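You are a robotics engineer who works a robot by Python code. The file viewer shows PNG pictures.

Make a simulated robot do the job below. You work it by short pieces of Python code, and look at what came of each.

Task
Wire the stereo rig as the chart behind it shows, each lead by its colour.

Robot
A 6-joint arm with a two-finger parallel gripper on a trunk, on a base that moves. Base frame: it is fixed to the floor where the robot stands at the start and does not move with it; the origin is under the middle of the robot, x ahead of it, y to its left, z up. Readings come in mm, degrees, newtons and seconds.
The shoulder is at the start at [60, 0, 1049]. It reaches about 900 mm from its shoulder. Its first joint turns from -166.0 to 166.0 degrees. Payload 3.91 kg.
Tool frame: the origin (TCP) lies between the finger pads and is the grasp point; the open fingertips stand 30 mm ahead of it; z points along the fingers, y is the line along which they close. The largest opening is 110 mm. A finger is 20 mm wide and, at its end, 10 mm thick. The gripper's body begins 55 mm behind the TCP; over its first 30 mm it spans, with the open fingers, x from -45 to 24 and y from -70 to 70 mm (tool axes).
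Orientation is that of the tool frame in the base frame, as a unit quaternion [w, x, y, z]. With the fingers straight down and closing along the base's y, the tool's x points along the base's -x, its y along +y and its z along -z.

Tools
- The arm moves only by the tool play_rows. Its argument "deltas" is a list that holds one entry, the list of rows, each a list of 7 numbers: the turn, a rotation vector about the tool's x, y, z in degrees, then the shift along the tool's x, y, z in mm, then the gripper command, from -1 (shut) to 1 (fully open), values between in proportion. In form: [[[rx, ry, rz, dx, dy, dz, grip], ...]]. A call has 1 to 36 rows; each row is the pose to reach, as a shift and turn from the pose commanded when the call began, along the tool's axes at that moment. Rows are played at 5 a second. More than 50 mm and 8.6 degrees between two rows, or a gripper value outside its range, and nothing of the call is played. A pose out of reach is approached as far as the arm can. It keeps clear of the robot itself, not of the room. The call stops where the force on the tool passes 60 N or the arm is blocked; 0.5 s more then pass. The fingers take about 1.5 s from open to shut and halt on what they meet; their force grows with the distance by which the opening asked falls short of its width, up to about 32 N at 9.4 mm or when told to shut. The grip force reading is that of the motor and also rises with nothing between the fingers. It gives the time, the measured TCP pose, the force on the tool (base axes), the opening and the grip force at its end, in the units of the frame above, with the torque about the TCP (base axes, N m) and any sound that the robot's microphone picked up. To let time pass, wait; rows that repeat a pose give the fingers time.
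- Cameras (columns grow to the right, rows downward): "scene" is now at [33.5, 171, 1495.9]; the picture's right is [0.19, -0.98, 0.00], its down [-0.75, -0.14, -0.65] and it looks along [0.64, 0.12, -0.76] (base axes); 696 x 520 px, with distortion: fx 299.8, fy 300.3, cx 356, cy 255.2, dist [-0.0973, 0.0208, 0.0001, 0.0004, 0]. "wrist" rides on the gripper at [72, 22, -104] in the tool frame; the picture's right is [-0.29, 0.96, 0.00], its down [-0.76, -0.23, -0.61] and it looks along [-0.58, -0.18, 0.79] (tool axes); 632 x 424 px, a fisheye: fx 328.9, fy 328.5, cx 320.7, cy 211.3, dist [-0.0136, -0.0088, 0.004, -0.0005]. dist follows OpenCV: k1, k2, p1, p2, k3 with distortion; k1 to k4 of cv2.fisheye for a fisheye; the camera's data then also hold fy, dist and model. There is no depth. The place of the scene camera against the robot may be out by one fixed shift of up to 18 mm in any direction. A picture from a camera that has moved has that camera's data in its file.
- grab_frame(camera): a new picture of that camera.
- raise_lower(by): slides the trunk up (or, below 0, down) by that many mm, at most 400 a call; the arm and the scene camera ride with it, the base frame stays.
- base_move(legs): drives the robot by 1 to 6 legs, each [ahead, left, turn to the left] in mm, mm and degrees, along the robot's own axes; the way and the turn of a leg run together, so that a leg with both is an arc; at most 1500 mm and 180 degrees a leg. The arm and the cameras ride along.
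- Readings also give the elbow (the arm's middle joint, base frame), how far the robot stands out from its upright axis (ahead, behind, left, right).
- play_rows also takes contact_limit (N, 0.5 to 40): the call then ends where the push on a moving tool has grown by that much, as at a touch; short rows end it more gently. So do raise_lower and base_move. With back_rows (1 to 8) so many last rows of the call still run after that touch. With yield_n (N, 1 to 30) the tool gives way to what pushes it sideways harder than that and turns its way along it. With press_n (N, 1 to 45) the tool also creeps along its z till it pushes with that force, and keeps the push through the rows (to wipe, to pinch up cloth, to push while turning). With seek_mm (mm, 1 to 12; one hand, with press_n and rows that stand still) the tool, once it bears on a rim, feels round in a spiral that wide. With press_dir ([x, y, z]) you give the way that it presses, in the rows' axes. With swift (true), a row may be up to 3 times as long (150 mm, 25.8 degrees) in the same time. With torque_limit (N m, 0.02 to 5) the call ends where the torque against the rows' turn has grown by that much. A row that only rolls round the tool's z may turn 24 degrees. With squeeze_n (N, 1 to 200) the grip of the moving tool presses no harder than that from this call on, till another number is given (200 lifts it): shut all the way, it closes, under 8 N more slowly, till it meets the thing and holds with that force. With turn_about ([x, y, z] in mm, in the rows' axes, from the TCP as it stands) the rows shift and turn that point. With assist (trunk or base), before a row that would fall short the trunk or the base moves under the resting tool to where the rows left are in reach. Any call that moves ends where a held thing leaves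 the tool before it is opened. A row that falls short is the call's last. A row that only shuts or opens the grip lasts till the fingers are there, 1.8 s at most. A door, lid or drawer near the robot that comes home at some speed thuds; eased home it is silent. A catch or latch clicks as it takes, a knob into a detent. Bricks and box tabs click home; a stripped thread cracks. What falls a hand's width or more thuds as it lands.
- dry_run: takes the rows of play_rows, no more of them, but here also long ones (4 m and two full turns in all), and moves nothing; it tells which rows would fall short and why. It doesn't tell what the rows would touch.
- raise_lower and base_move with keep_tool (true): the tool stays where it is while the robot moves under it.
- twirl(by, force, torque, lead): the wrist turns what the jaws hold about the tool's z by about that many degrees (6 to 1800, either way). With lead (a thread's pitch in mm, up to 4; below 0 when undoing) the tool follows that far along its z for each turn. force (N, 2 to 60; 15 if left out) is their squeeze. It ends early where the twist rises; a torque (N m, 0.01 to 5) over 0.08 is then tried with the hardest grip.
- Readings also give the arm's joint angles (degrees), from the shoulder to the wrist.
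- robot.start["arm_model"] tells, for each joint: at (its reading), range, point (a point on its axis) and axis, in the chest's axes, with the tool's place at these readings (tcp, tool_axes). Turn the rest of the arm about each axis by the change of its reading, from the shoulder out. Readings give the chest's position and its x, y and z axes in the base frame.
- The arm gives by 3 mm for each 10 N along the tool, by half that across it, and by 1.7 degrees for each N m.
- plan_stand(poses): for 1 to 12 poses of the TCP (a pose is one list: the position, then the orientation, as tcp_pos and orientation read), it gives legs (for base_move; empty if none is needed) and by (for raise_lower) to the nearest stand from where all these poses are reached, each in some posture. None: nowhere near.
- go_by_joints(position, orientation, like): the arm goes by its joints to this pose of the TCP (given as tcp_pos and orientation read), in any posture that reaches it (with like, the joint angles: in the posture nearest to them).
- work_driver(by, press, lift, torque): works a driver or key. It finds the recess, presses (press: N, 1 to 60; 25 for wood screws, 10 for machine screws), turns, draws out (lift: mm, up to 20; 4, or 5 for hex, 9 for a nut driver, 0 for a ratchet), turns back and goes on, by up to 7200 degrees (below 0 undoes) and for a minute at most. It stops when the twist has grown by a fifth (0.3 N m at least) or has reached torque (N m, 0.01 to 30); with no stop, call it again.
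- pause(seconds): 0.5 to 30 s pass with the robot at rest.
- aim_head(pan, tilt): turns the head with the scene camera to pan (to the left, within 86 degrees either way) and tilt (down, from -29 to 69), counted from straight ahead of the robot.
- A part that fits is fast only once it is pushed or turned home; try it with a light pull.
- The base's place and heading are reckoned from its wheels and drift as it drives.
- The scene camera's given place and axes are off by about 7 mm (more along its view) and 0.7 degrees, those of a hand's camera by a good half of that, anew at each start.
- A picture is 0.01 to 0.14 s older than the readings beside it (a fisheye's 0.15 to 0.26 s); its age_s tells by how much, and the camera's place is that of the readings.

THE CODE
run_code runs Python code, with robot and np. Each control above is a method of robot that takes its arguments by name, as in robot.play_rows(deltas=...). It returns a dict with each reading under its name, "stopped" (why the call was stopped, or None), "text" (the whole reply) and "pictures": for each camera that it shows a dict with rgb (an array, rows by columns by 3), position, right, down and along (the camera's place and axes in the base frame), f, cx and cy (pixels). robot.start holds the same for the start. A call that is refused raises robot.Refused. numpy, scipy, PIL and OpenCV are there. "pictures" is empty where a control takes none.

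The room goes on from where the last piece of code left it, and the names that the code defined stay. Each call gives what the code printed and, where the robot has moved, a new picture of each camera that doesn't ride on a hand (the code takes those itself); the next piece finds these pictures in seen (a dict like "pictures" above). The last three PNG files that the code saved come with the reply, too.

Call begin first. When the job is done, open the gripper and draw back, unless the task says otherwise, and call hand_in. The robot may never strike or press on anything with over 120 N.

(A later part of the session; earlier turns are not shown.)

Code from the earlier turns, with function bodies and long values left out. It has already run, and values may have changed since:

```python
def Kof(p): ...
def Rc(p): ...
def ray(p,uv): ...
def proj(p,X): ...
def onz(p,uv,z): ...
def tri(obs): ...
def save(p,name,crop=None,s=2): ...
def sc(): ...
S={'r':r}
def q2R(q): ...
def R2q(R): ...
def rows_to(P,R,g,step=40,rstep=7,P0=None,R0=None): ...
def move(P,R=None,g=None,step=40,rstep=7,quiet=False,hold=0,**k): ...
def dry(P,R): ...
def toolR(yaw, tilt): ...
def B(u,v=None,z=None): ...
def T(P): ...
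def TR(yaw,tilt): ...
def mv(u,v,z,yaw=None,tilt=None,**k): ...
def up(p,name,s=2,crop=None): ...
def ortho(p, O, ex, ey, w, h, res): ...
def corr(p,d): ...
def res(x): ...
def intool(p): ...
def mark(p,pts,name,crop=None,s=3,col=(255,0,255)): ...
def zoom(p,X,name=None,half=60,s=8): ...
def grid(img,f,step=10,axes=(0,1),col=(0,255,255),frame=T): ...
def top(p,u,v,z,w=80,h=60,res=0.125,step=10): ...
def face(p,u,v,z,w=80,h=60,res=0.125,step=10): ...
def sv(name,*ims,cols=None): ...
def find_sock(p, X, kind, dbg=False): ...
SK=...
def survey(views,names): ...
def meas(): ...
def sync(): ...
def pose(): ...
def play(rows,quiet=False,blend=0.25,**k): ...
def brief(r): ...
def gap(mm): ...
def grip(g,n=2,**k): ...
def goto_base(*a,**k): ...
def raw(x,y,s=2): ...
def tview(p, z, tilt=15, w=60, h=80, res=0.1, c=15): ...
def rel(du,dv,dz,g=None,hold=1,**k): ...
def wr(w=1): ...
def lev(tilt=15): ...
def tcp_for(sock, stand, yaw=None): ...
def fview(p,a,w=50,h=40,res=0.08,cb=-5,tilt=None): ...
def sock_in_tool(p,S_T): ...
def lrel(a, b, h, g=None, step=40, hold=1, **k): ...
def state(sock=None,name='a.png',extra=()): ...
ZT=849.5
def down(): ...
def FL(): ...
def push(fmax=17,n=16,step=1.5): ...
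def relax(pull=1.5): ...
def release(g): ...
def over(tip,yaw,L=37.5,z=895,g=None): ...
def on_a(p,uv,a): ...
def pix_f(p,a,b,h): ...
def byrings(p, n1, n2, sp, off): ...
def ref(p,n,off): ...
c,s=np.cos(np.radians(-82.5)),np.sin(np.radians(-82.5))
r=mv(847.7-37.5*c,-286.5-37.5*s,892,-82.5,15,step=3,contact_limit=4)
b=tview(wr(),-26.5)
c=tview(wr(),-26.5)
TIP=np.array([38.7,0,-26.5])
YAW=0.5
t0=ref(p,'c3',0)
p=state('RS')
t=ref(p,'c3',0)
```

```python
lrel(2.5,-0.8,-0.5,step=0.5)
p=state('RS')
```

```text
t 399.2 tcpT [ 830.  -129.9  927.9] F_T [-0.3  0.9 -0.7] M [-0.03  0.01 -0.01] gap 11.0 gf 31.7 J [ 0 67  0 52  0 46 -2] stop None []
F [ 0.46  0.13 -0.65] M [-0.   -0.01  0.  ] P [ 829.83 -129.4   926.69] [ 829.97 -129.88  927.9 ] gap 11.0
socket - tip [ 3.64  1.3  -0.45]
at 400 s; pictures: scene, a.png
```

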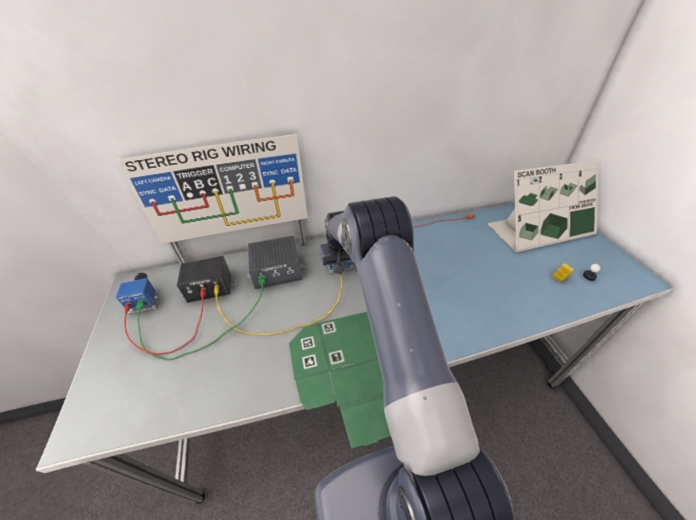

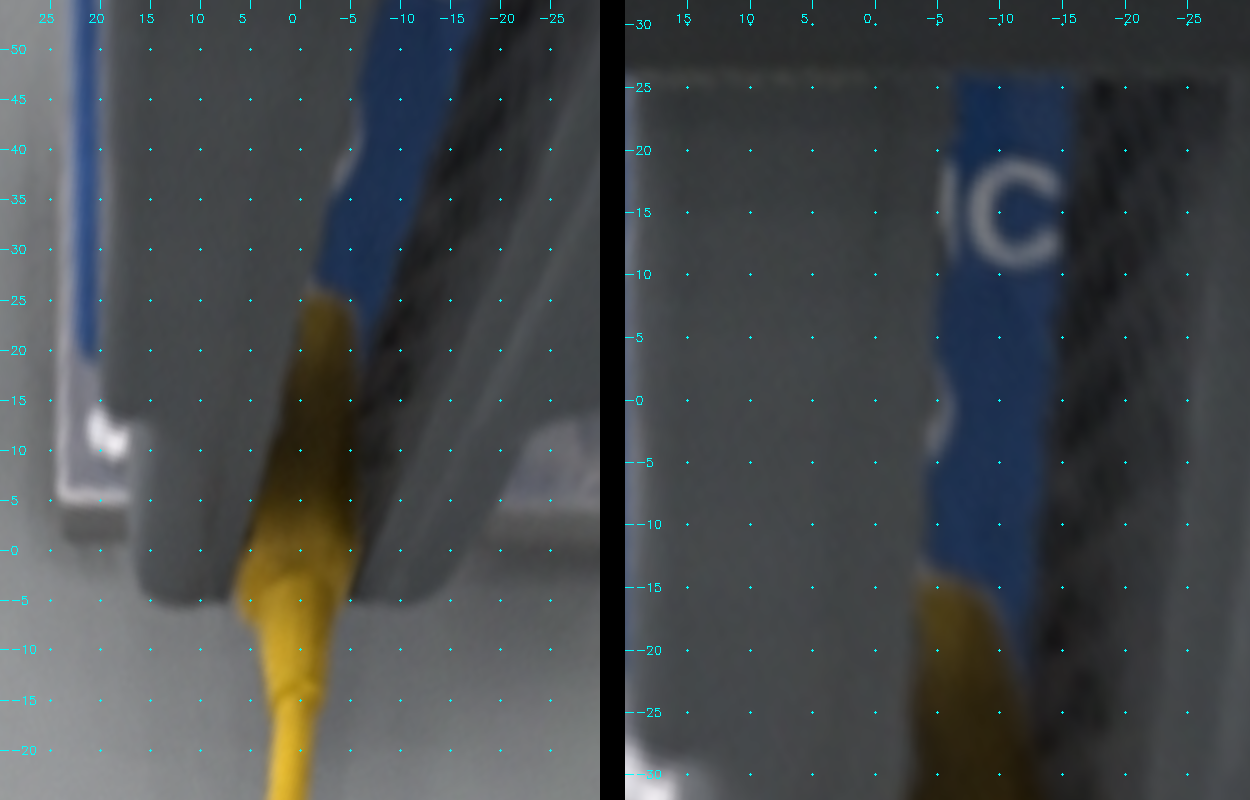

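```python
r=lrel(11,0,-0.5,step=0.8,hold=0,contact_limit=4)
p=state('RS')
```

```text
t 402.3 tcpT [ 834.6 -130.5  925.2] F_T [0.1 0.2 0.2] M [ 0.    0.01 -0.01] gap 11.0 gf 31.4 J [ 0 68  0 50  0 47 -2] stop stopped in row 10: the force on the tool changed by as much as was asked; the commanded pose now lies on the row's line, as far along as the tool got ["stopped in row 10: the force on the tool changed by as much as was asked; the commanded pose now lies on the row's line, as far along as the tool got"]
F [-0.48  0.18  0.74] M [-0.02 -0.01 -0.03] P [ 834.77 -129.69  927.11] [ 834.6  -130.56  925.2 ] gap 11.0
socket - tip [-1.41  1.63 -1.05]
at 403 s; pictures: scene, a.png
```

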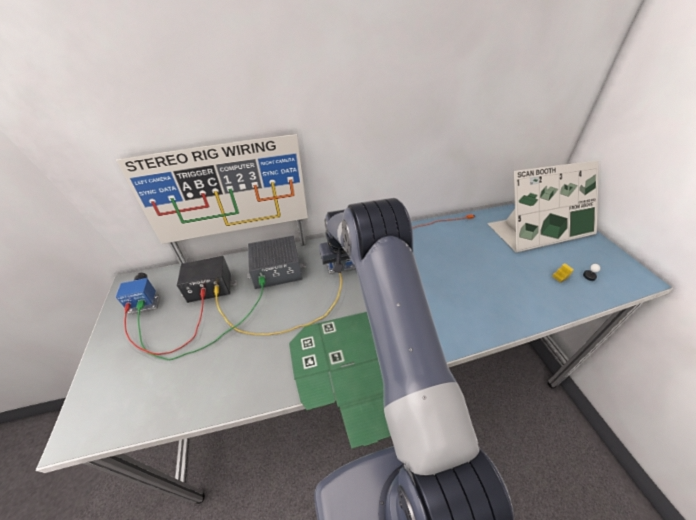

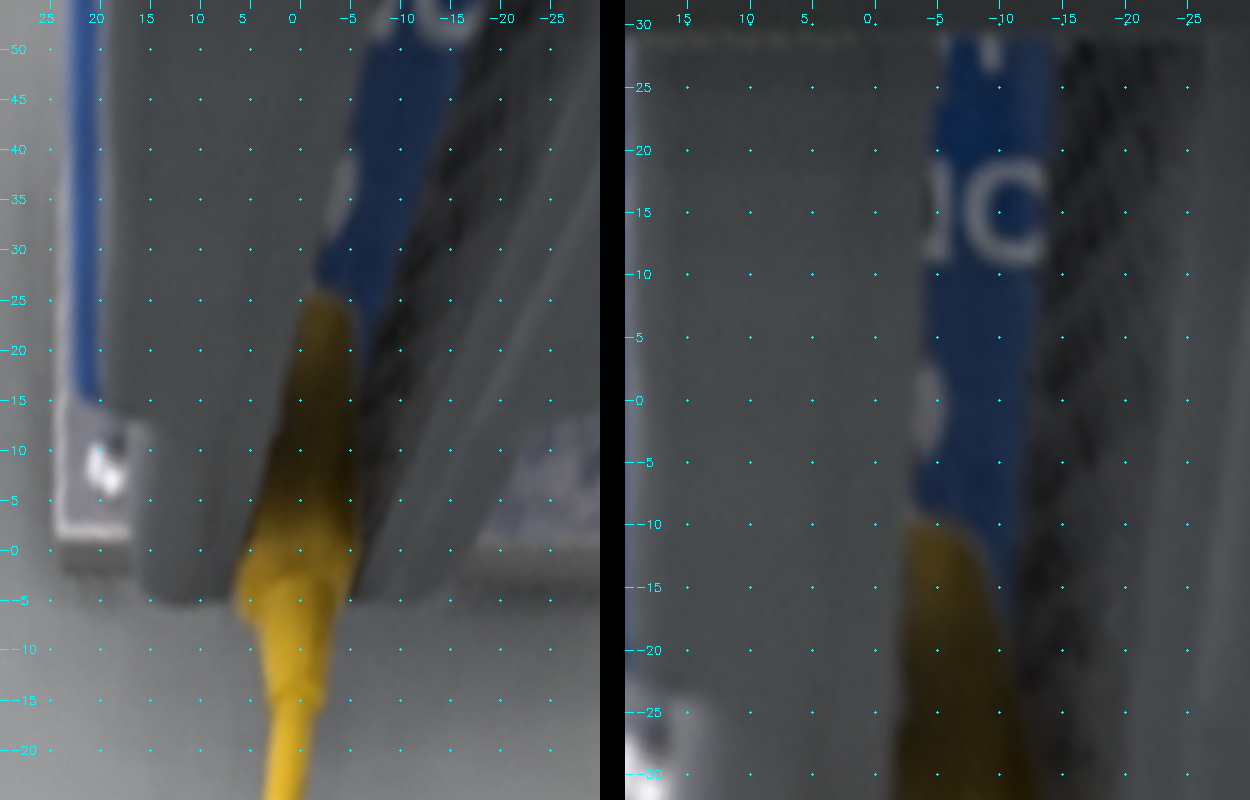

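```python
lrel(0,0.4,0.1,step=0.5,quiet=True)
push(fmax=7,n=6,step=1)
p=state('RS')
```

```text
[ 836.6 -130.1  927.6] [-1.8 -1.6  2. ] [-0.07 -0.05 -0.05] 11.0 []
[ 837.2 -128.5  927.6] [-2.2 -1.3  1.3] [-0.05  0.04 -0.08] 11.0 []
[ 837.3 -128.6  927.6] [-2.6  0.5  0.8] [0.01 0.05 0.03] 11.0 []
[ 839.9 -129.7  928. ] [-3.4 -0.3  2.9] [-0.01 -0.   -0.02] 11.0 []
[ 839.8 -129.7  928. ] [-0.2  0.3  0.5] [-0.01 -0.02  0.  ] 11.0 []
[ 841.  -129.4  926.2] [-2.6 -0.2  0.5] [-0.04  0.01 -0.04] 11.0 []
F [-1.72 -0.78 -0.12] M [-0.01  0.02 -0.04] P [ 840.7  -128.37  926.42] [ 840.96 -129.39  926.2 ] gap 11.0
socket - tip [-7.27  0.47 -0.28]
at 409 s; pictures: scene, a.png
```

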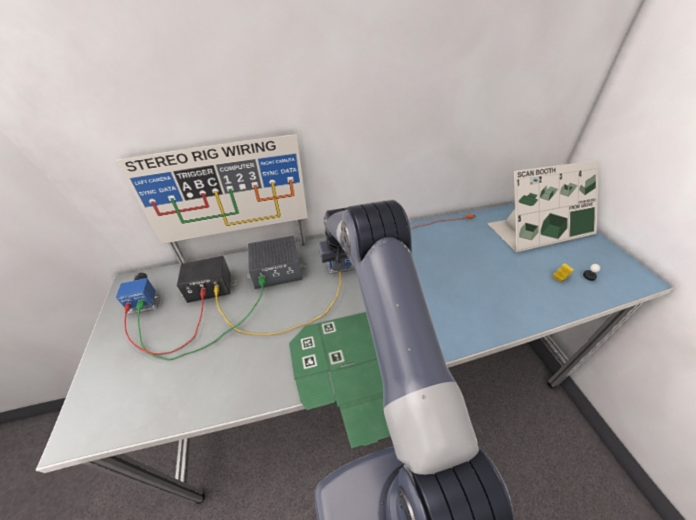

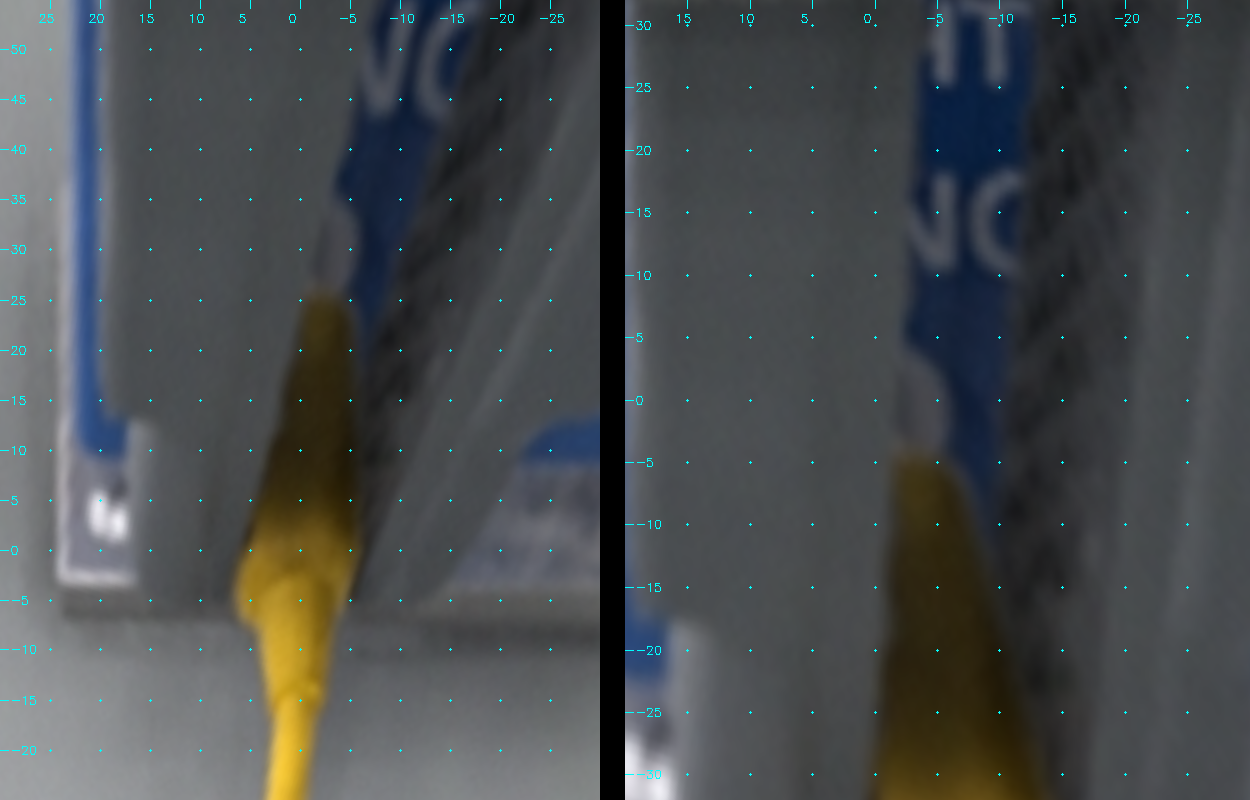

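```python
ok=push()
p=state('RS'); print(ok)
if ok:
    p=release(24); up(p,'b.png')
    mv(880,-330,1020,0,45,g=gap(60),step=25,hold=1)
    po1=wr(); up(po1,'c.png')
```

```text
[ 841.7 -130.9  927. ] [-4.4 -1.  -0.4] [-0.01  0.14 -0.08] 11.0 []
[ 842.7 -130.7  926.6] [-6.8 -0.3  0.1] [-0.    0.19 -0.02] 11.0 []
[ 842.8 -130.8  926.8] [-8.6  0.5  0.1] [0.02 0.22 0.03] 11.0 []
[ 843.2 -130.7  926.9] [-9.9 -0.7  0.7] [-0.    0.23 -0.04] 11.0 []
[ 845.8 -129.7  927.2] [-9.3 -1.   1.9] [-0.08  0.14 -0.04] 11.0 ['heard: snap']
[ 848.  -131.6  928.3] [-9.1 -0.5  0.8] [-0.02  0.18 -0.02] 11.0 []
[ 846.7 -129.9  927.6] [-9.9  0.8  3.2] [0.01 0.14 0.  ] 11.0 []
[ 846.8 -129.8  927.8] [-15.2  -0.5   1.8] [ 0.    0.3  -0.06] 11.0 []
[ 847.  -129.8  927.9] [-19.8   0.8   1.5] [ 0.01  0.39 -0.05] 11.0 []
F [-20.67   0.11   1.86] M [-0.01  0.39 -0.06] P [ 849.38 -128.43  927.74] [ 847.02 -129.84  927.9 ] gap 11.0
socket - tip [-15.44   0.44  -1.24]
True
[ 846.8 -129.8  927.7] [-12.6   0.3   1.5] []
[ 846.7 -129.8  927.6] [-8.2  0.1  0.2] []
[ 846.7 -129.8  927.6] [-5.5 -0.7 -1.7] []
[ 846.5 -129.7  927.4] [-0.5 -1.6 -2.6] []
[ 846.5 -129.8  927.3] [ 0.6 -0.7 -1.7] []
[ 846.4 -129.8  927.2] [ 3.4  0.1 -1.3] []
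t 423.2 tcpT [ 844.8 -130.2  927.2] F_T [ 1.1  0.  -0.9] M [-0.02 -0.04 -0.01] gap 23.7 gf 0.1 J [ 0 69  0 47  0 49 -2] stop None []
t 424.6 tcpT [ 839.7 -130.3  974.4] F_T [-0.3  0.1 -0.2] M [-0.04 -0.01  0.02] gap 23.7 gf 0.1 J [ 0 64  0 49  0 52 -2] stop None []
t 428.3 tcpT [ 880.  -329.4 1020.5] F_T [-0.8  0.1 -0.1] M [-0.03  0.03  0.  ] gap 59.9 gf 0.1 J [ 20  63   0  53  35  26 -47] stop None []
at 429 s; pictures: scene, a.png, b.png, c.png
```

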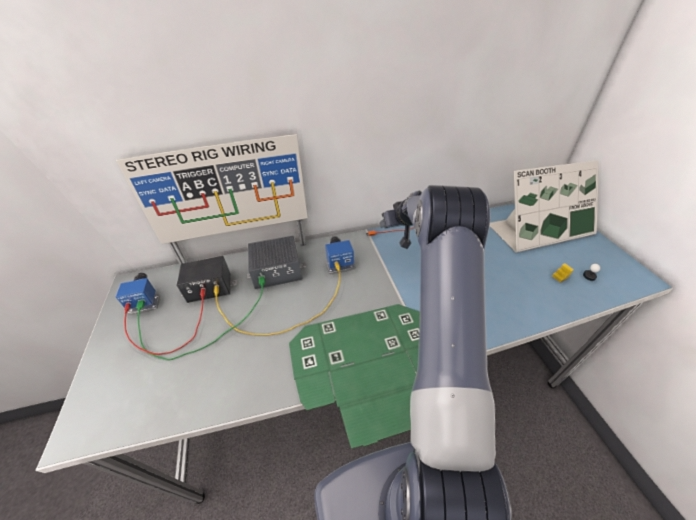

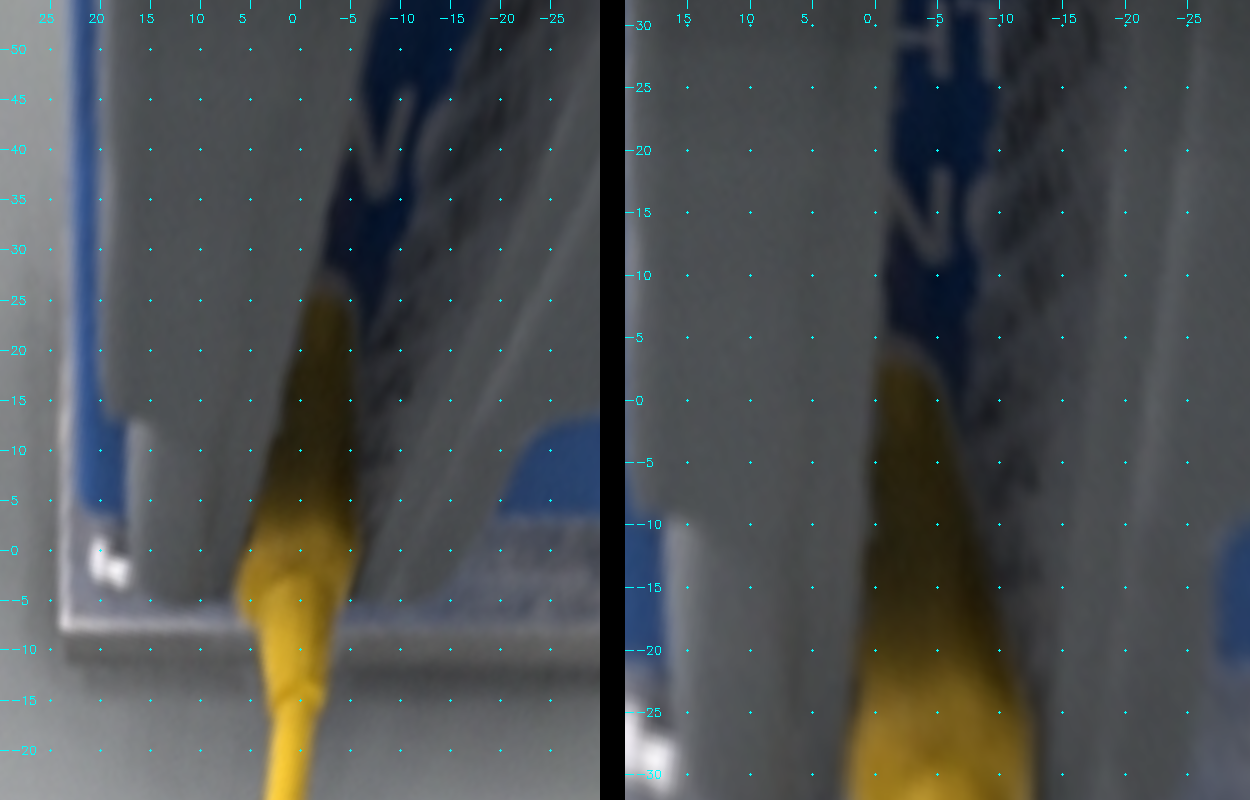

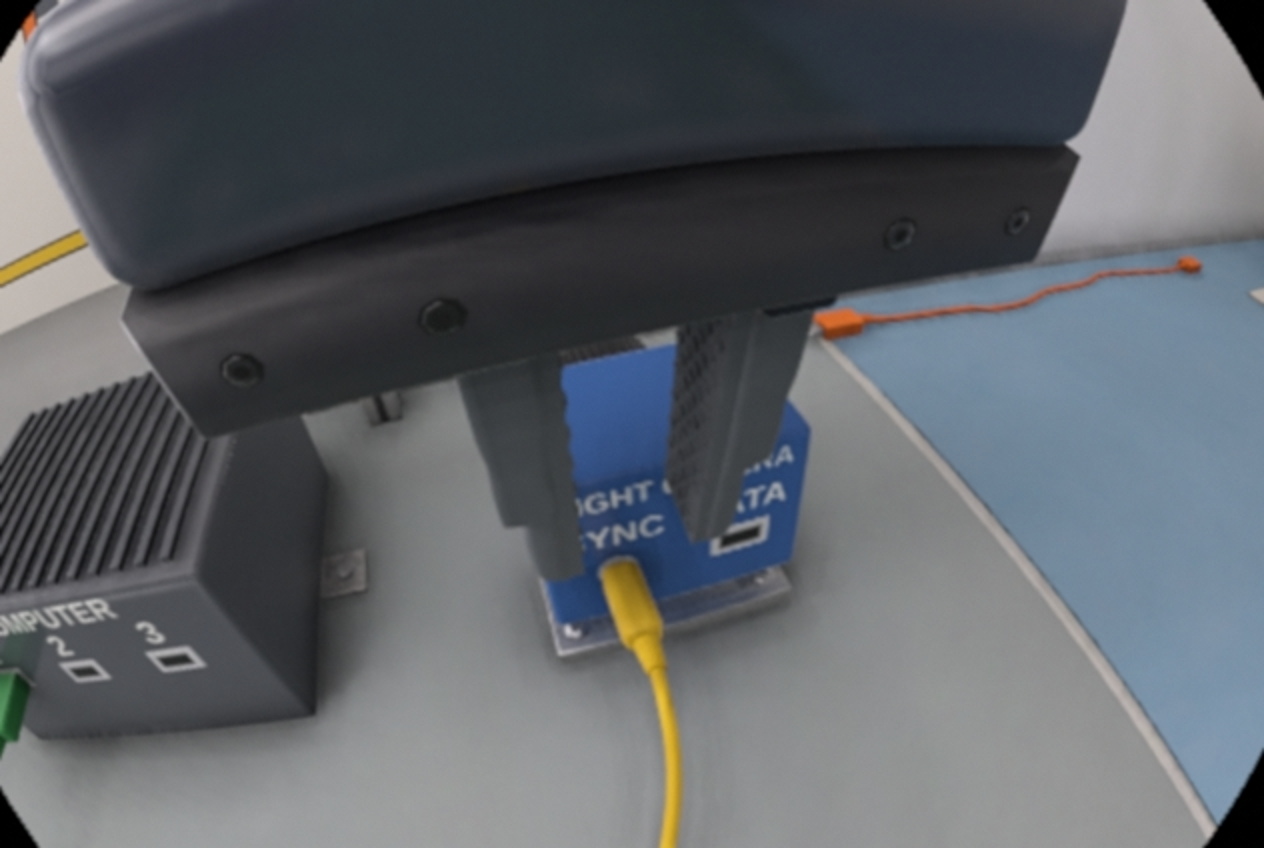

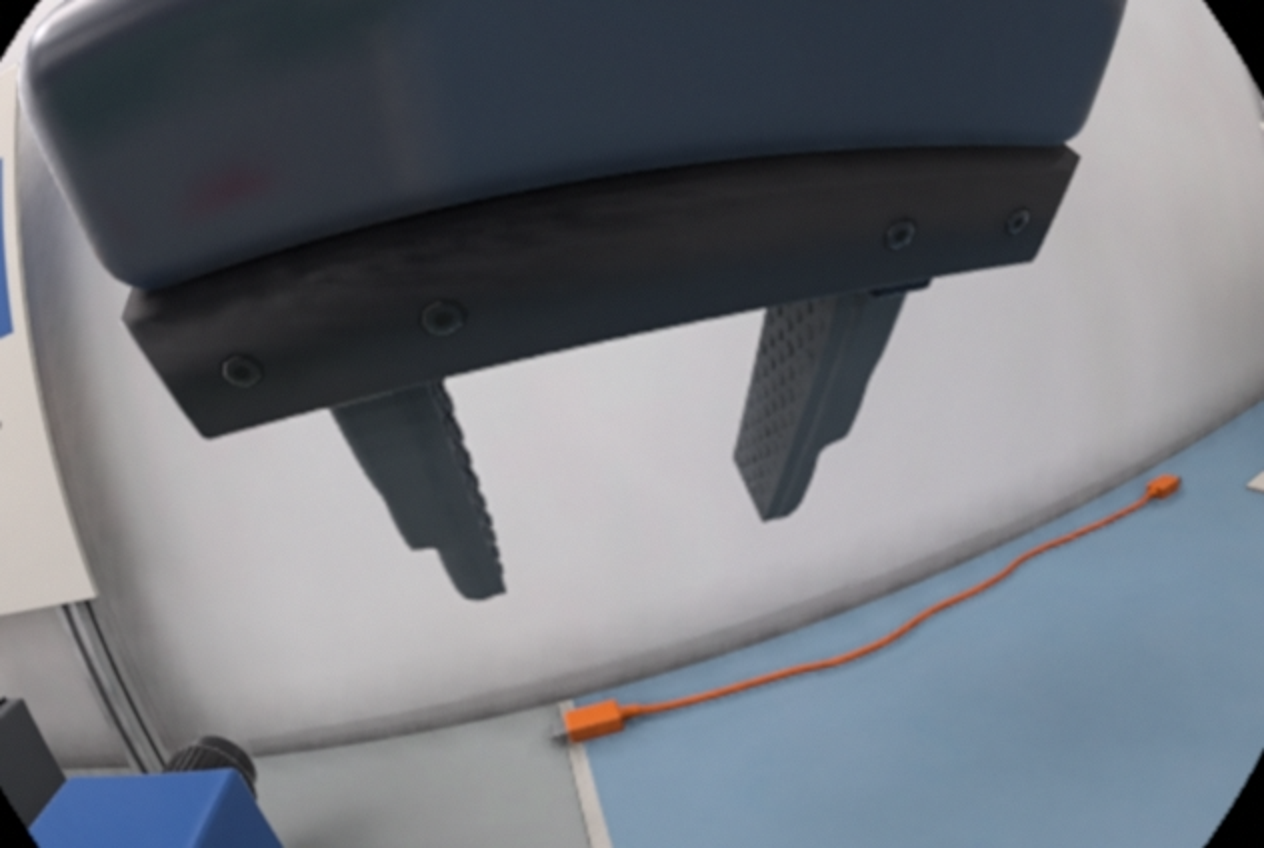

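```python
sv('a.png',top(po1,1000,-520,ZT+4,700,300,0.4,50))
for uv in [(400,733),(560,701),(800,625),(1100,497)]: print(T(onz(po1,raw(*uv),ZT)))
for uv in [(594,716),(1162,485),(835,662)]: print(T(onz(po1,raw(*uv),ZT+6)))
S['r']=robot.aim_head(pan=-45,tilt=60); p=sc(); save(p,'b.png')
```

```text
[1079.18 -204.09  849.5 ]
[1076.73 -298.46  849.5 ]
[1080.35 -445.19  849.5 ]
[1076.76 -721.92  849.5 ]
[1043.97 -313.96  855.5 ]
[1037.39 -760.64  855.5 ]
[1022.46 -438.32  855.5 ]
at 430 s; pictures: scene, a.png, b.png
```

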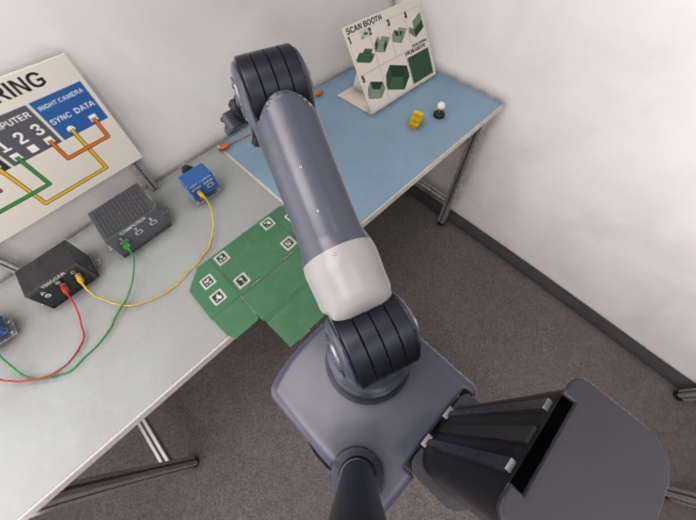

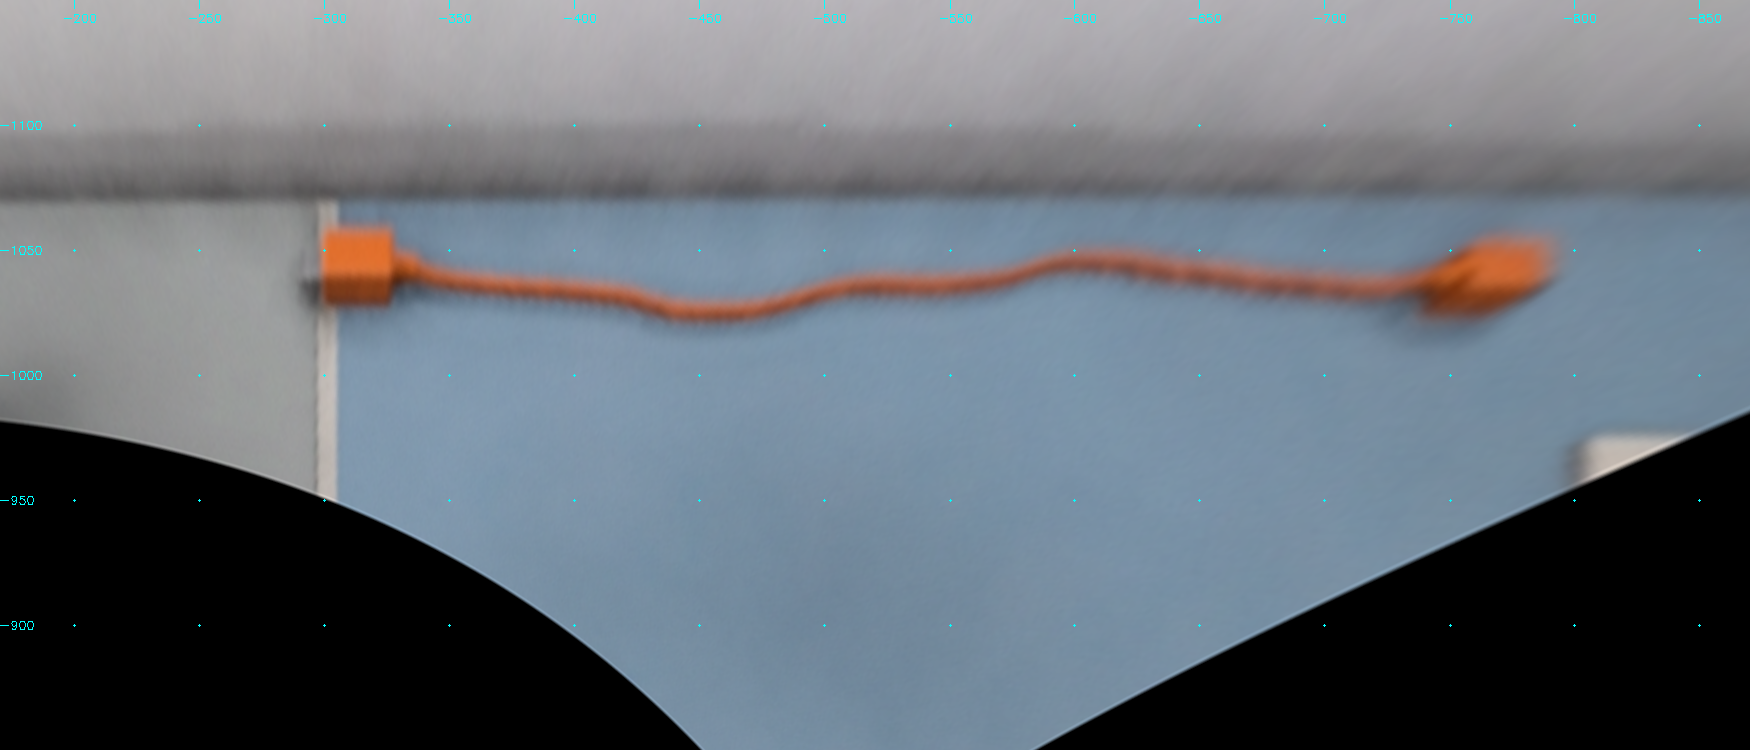

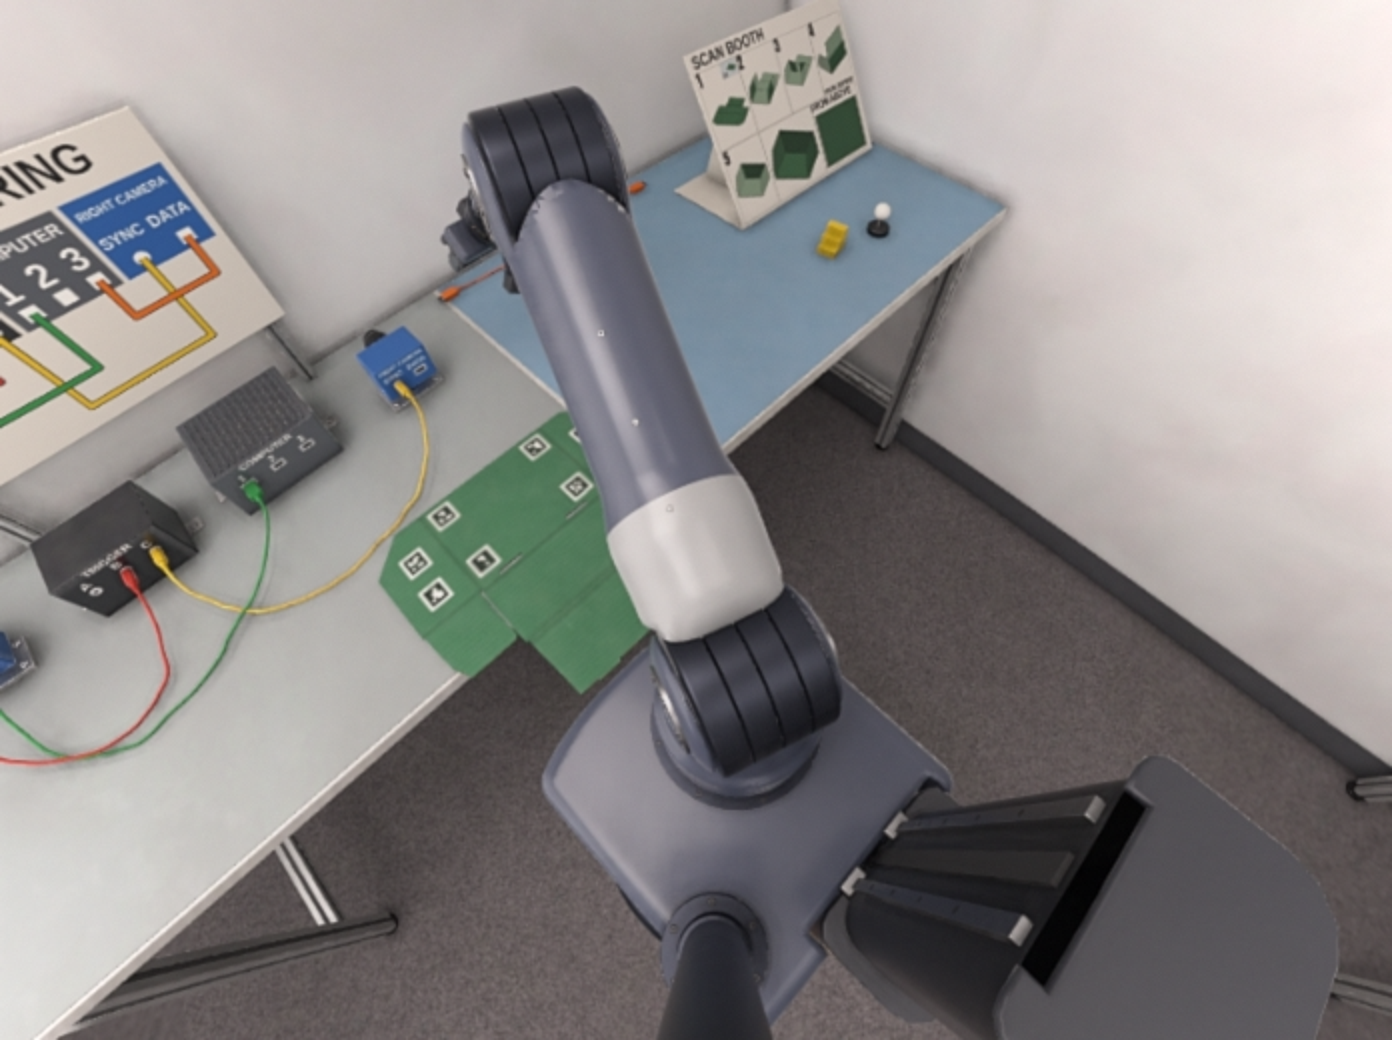

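```python
mv(680,-150,1050,0,20,quiet=True)
goto_base(115,-480)
goto_base(235,-480)
S['r']=robot.aim_head(pan=-10,tilt=48)
mv(930,-400,990,0,35,step=25,g=gap(50),hold=1)
p=wr(); up(p,'b.png'); sv('a.png',top(p,1030,-400,ZT+4,260,150,0.2,20))
```

```text
t 435.3 tcpT [ 678.9 -499.6 1048.5] F_T [ 0.3 -0.3  0.4] M [-0.01  0.07  0.01] gap 59.9 gf 0.0 J [ 3 34  0 91  2 34 -6] stop None []
[300.4, -385.8, 24.2] [ 113.36 -475.64    0.  ] [297.9, -384.6, 1143.4]
t 436.9 tcpT [ 801.4 -505.9 1048.4] F_T [-0.  -0.8 -1. ] M [ 0.01 -0.02  0.02] gap 59.9 gf 0.0 J [ 3 34  0 91  2 34 -6] stop None []
[414.9, -339.3, 24.0] [ 236.84 -480.81    0.  ] [413.2, -338.3, 1144.0]
t 441.0 tcpT [ 929.7 -399.6  989.5] F_T [-0.1  0.4 -0.2] M [-0.01  0.    0.02] gap 49.5 gf 0.1 J [ -9  53   0  74 -15  18  22] stop None []
at 442 s; pictures: scene, b.png, a.png
```

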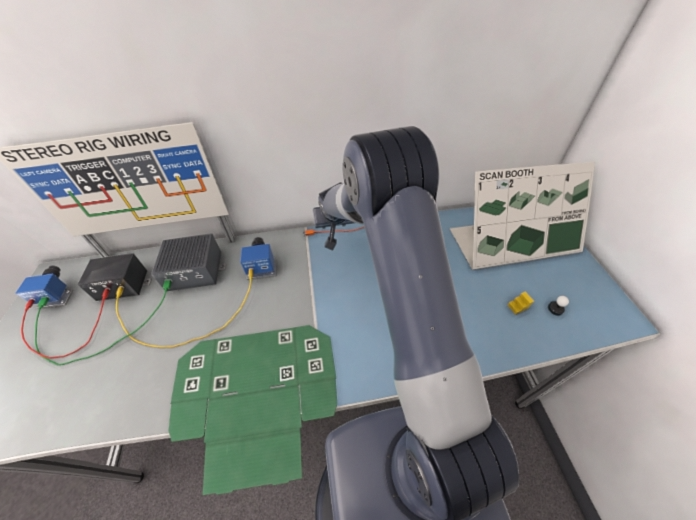

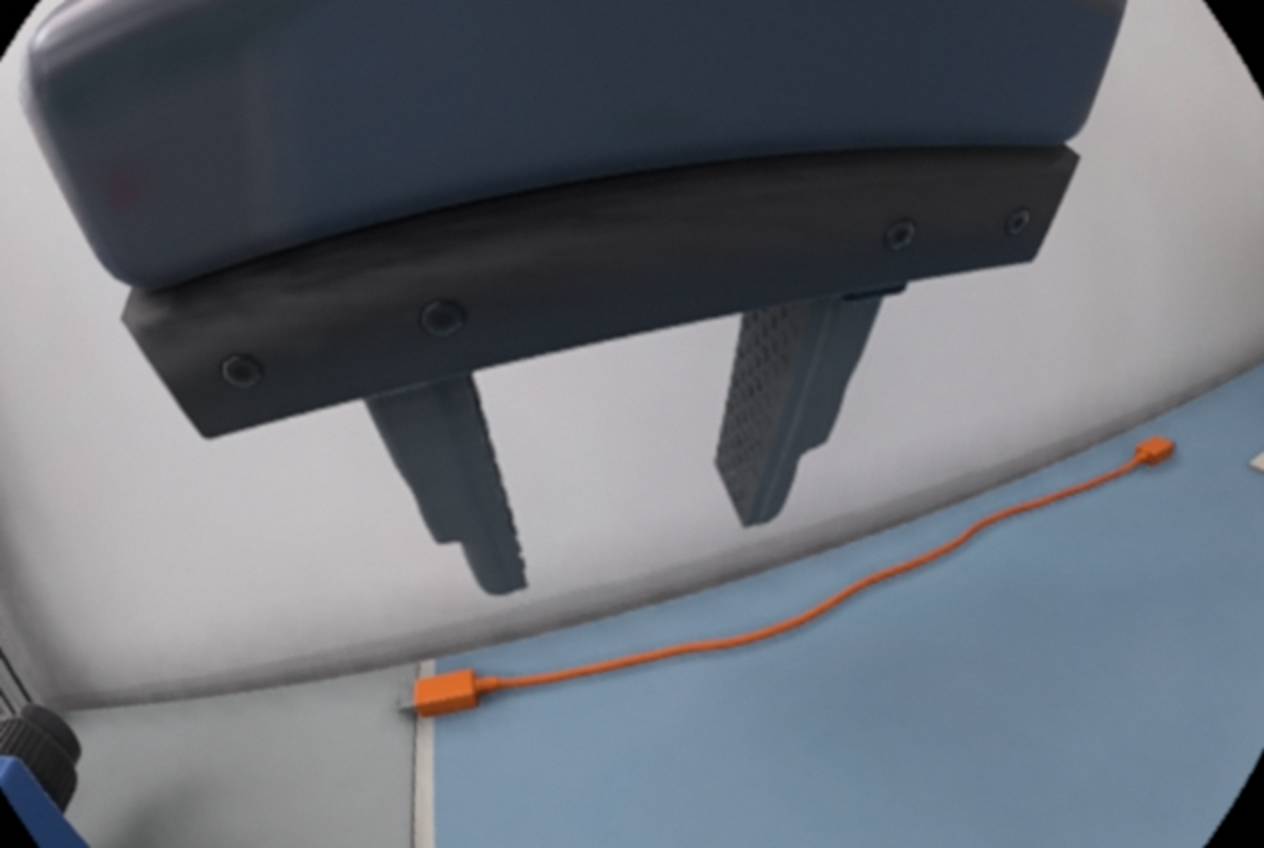

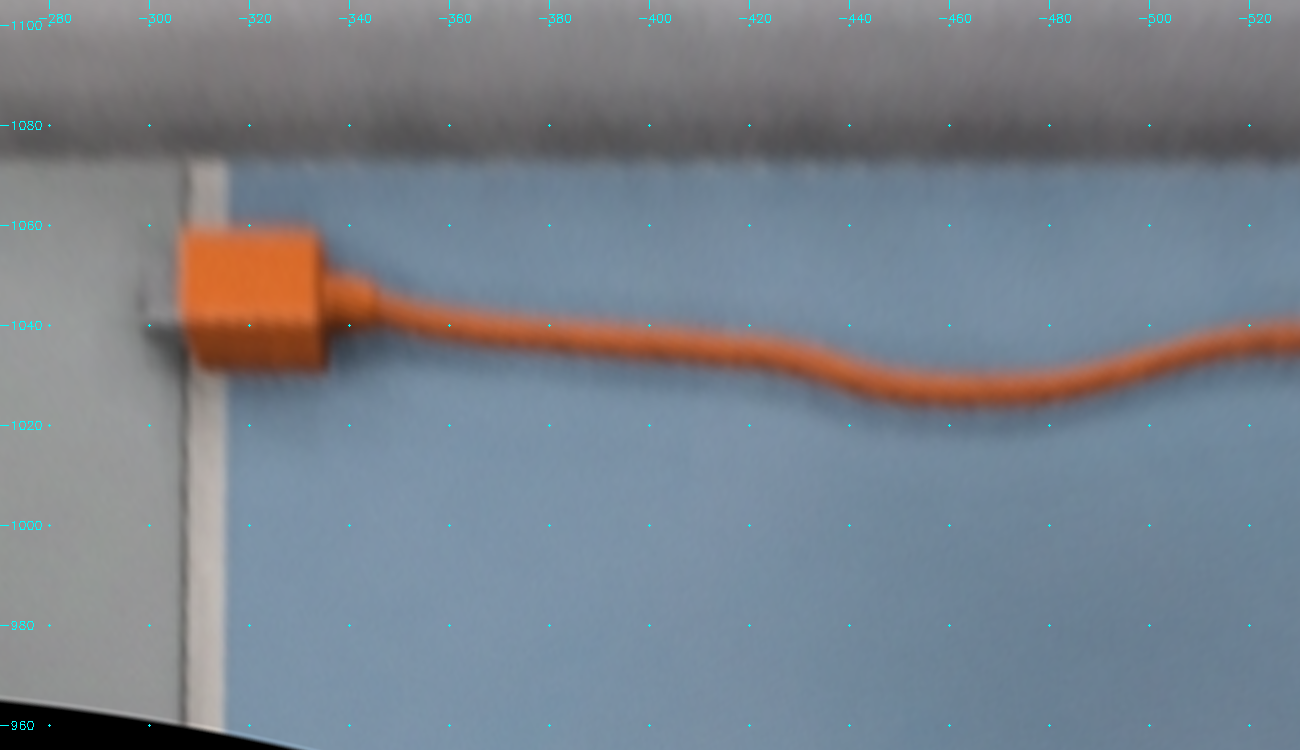

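```python
dry(B(1054,-355,881),TR(0,32))
mv(1020,-355,935,0,32,step=15,quiet=True)
r=mv(1054,-355,903,0,32,step=4,contact_limit=3)
p=wr(); up(p,'b.png'); print(T(p['P']),[T(p['P']+p['R']@np.array([x,30,30])) for x in(10,-10)]); sv('a.png',top(p,1045,-350,ZT+9,120,80,0.15))
```

```text
every row is in reach
t 446.5 tcpT [1053.7 -355.   903.3] F_T [-0.4  0.2 -0.6] M [-0.01 -0.    0.01] gap 49.5 gf 0.1 J [-11  82   0  29  -9  38  16] stop None []
[1054.34 -354.96  903.6 ] [array([1061.72, -324.9 ,  872.91]), array([1078.66, -324.86,  883.54])]
at 447 s; pictures: scene, b.png, a.png
```

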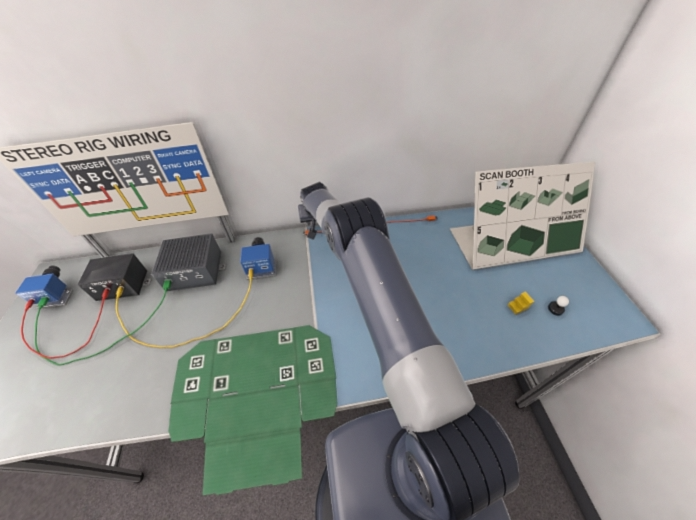

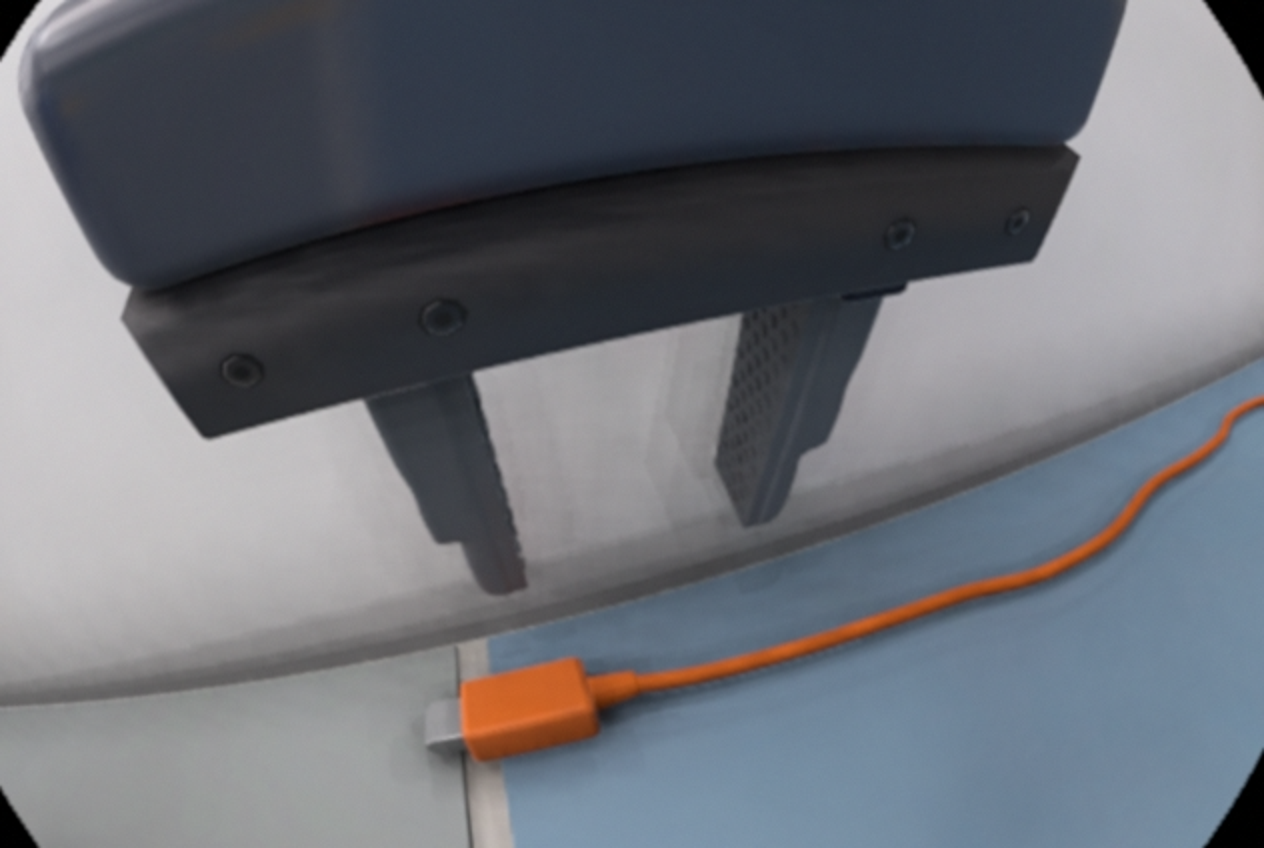

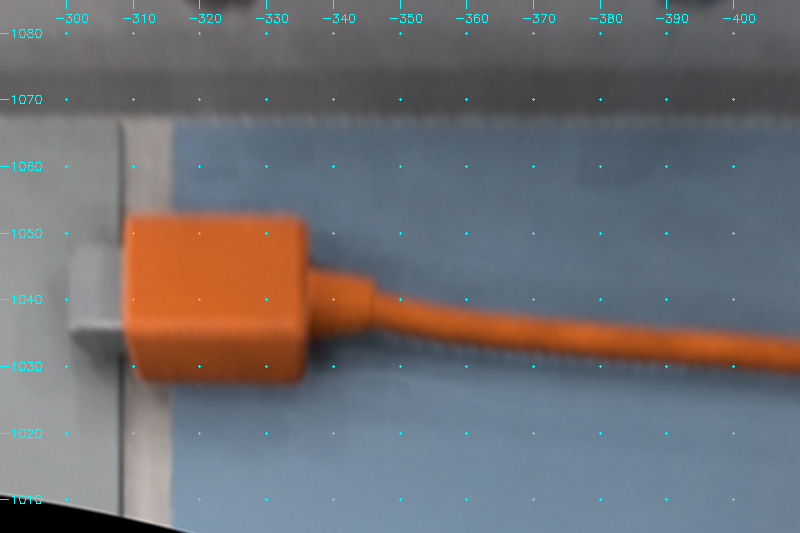

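```python
r=rel(0,0,-27,step=1.2,hold=0,contact_limit=2.5)
p=wr(); print(T(p['P']),T(p['P']+p['R']@np.array([10,30,30]))); up(p,'a.png')
if r['stopped'] and T(p['P'])[2]<885:
    rel(0,0,0.8,step=1,blend=0)
    r=rel(-70,0,0,step=4,hold=0,blend=0,contact_limit=6)
    p=wr(); up(p,'b.png')
```

```text
t 451.9 tcpT [1053.1 -355.2  880.1] F_T [0.8 0.3 0.5] M [-0.01 -0.02  0.03] gap 49.5 gf 0.0 J [-11  85   0  27  -9  37  17] stop stopped in row 22: the force on the tool changed by as much as was asked; the commanded pose now lies on the row's line, as far along as the tool got ["stopped in row 22: the force on the tool changed by as much as was asked; the commanded pose now lies on the row's line, as far along as the tool got"]
[1053.79 -353.15  881.01] [1061.2  -323.12  850.29]
t 452.9 tcpT [1053.1 -355.7  881. ] F_T [-0.7  0.6 -0.1] M [ 0.   -0.02  0.  ] gap 49.5 gf 0.1 J [-11  84   0  28  -9  37  17] stop None []
t 457.0 tcpT [ 983.1 -355.6  882.7] F_T [0.7 0.9 0.2] M [-0.    0.01  0.  ] gap 49.8 gf 0.2 J [-12  73   0  54 -16  23  25] stop None []
at 458 s; pictures: scene, a.png, b.png
```

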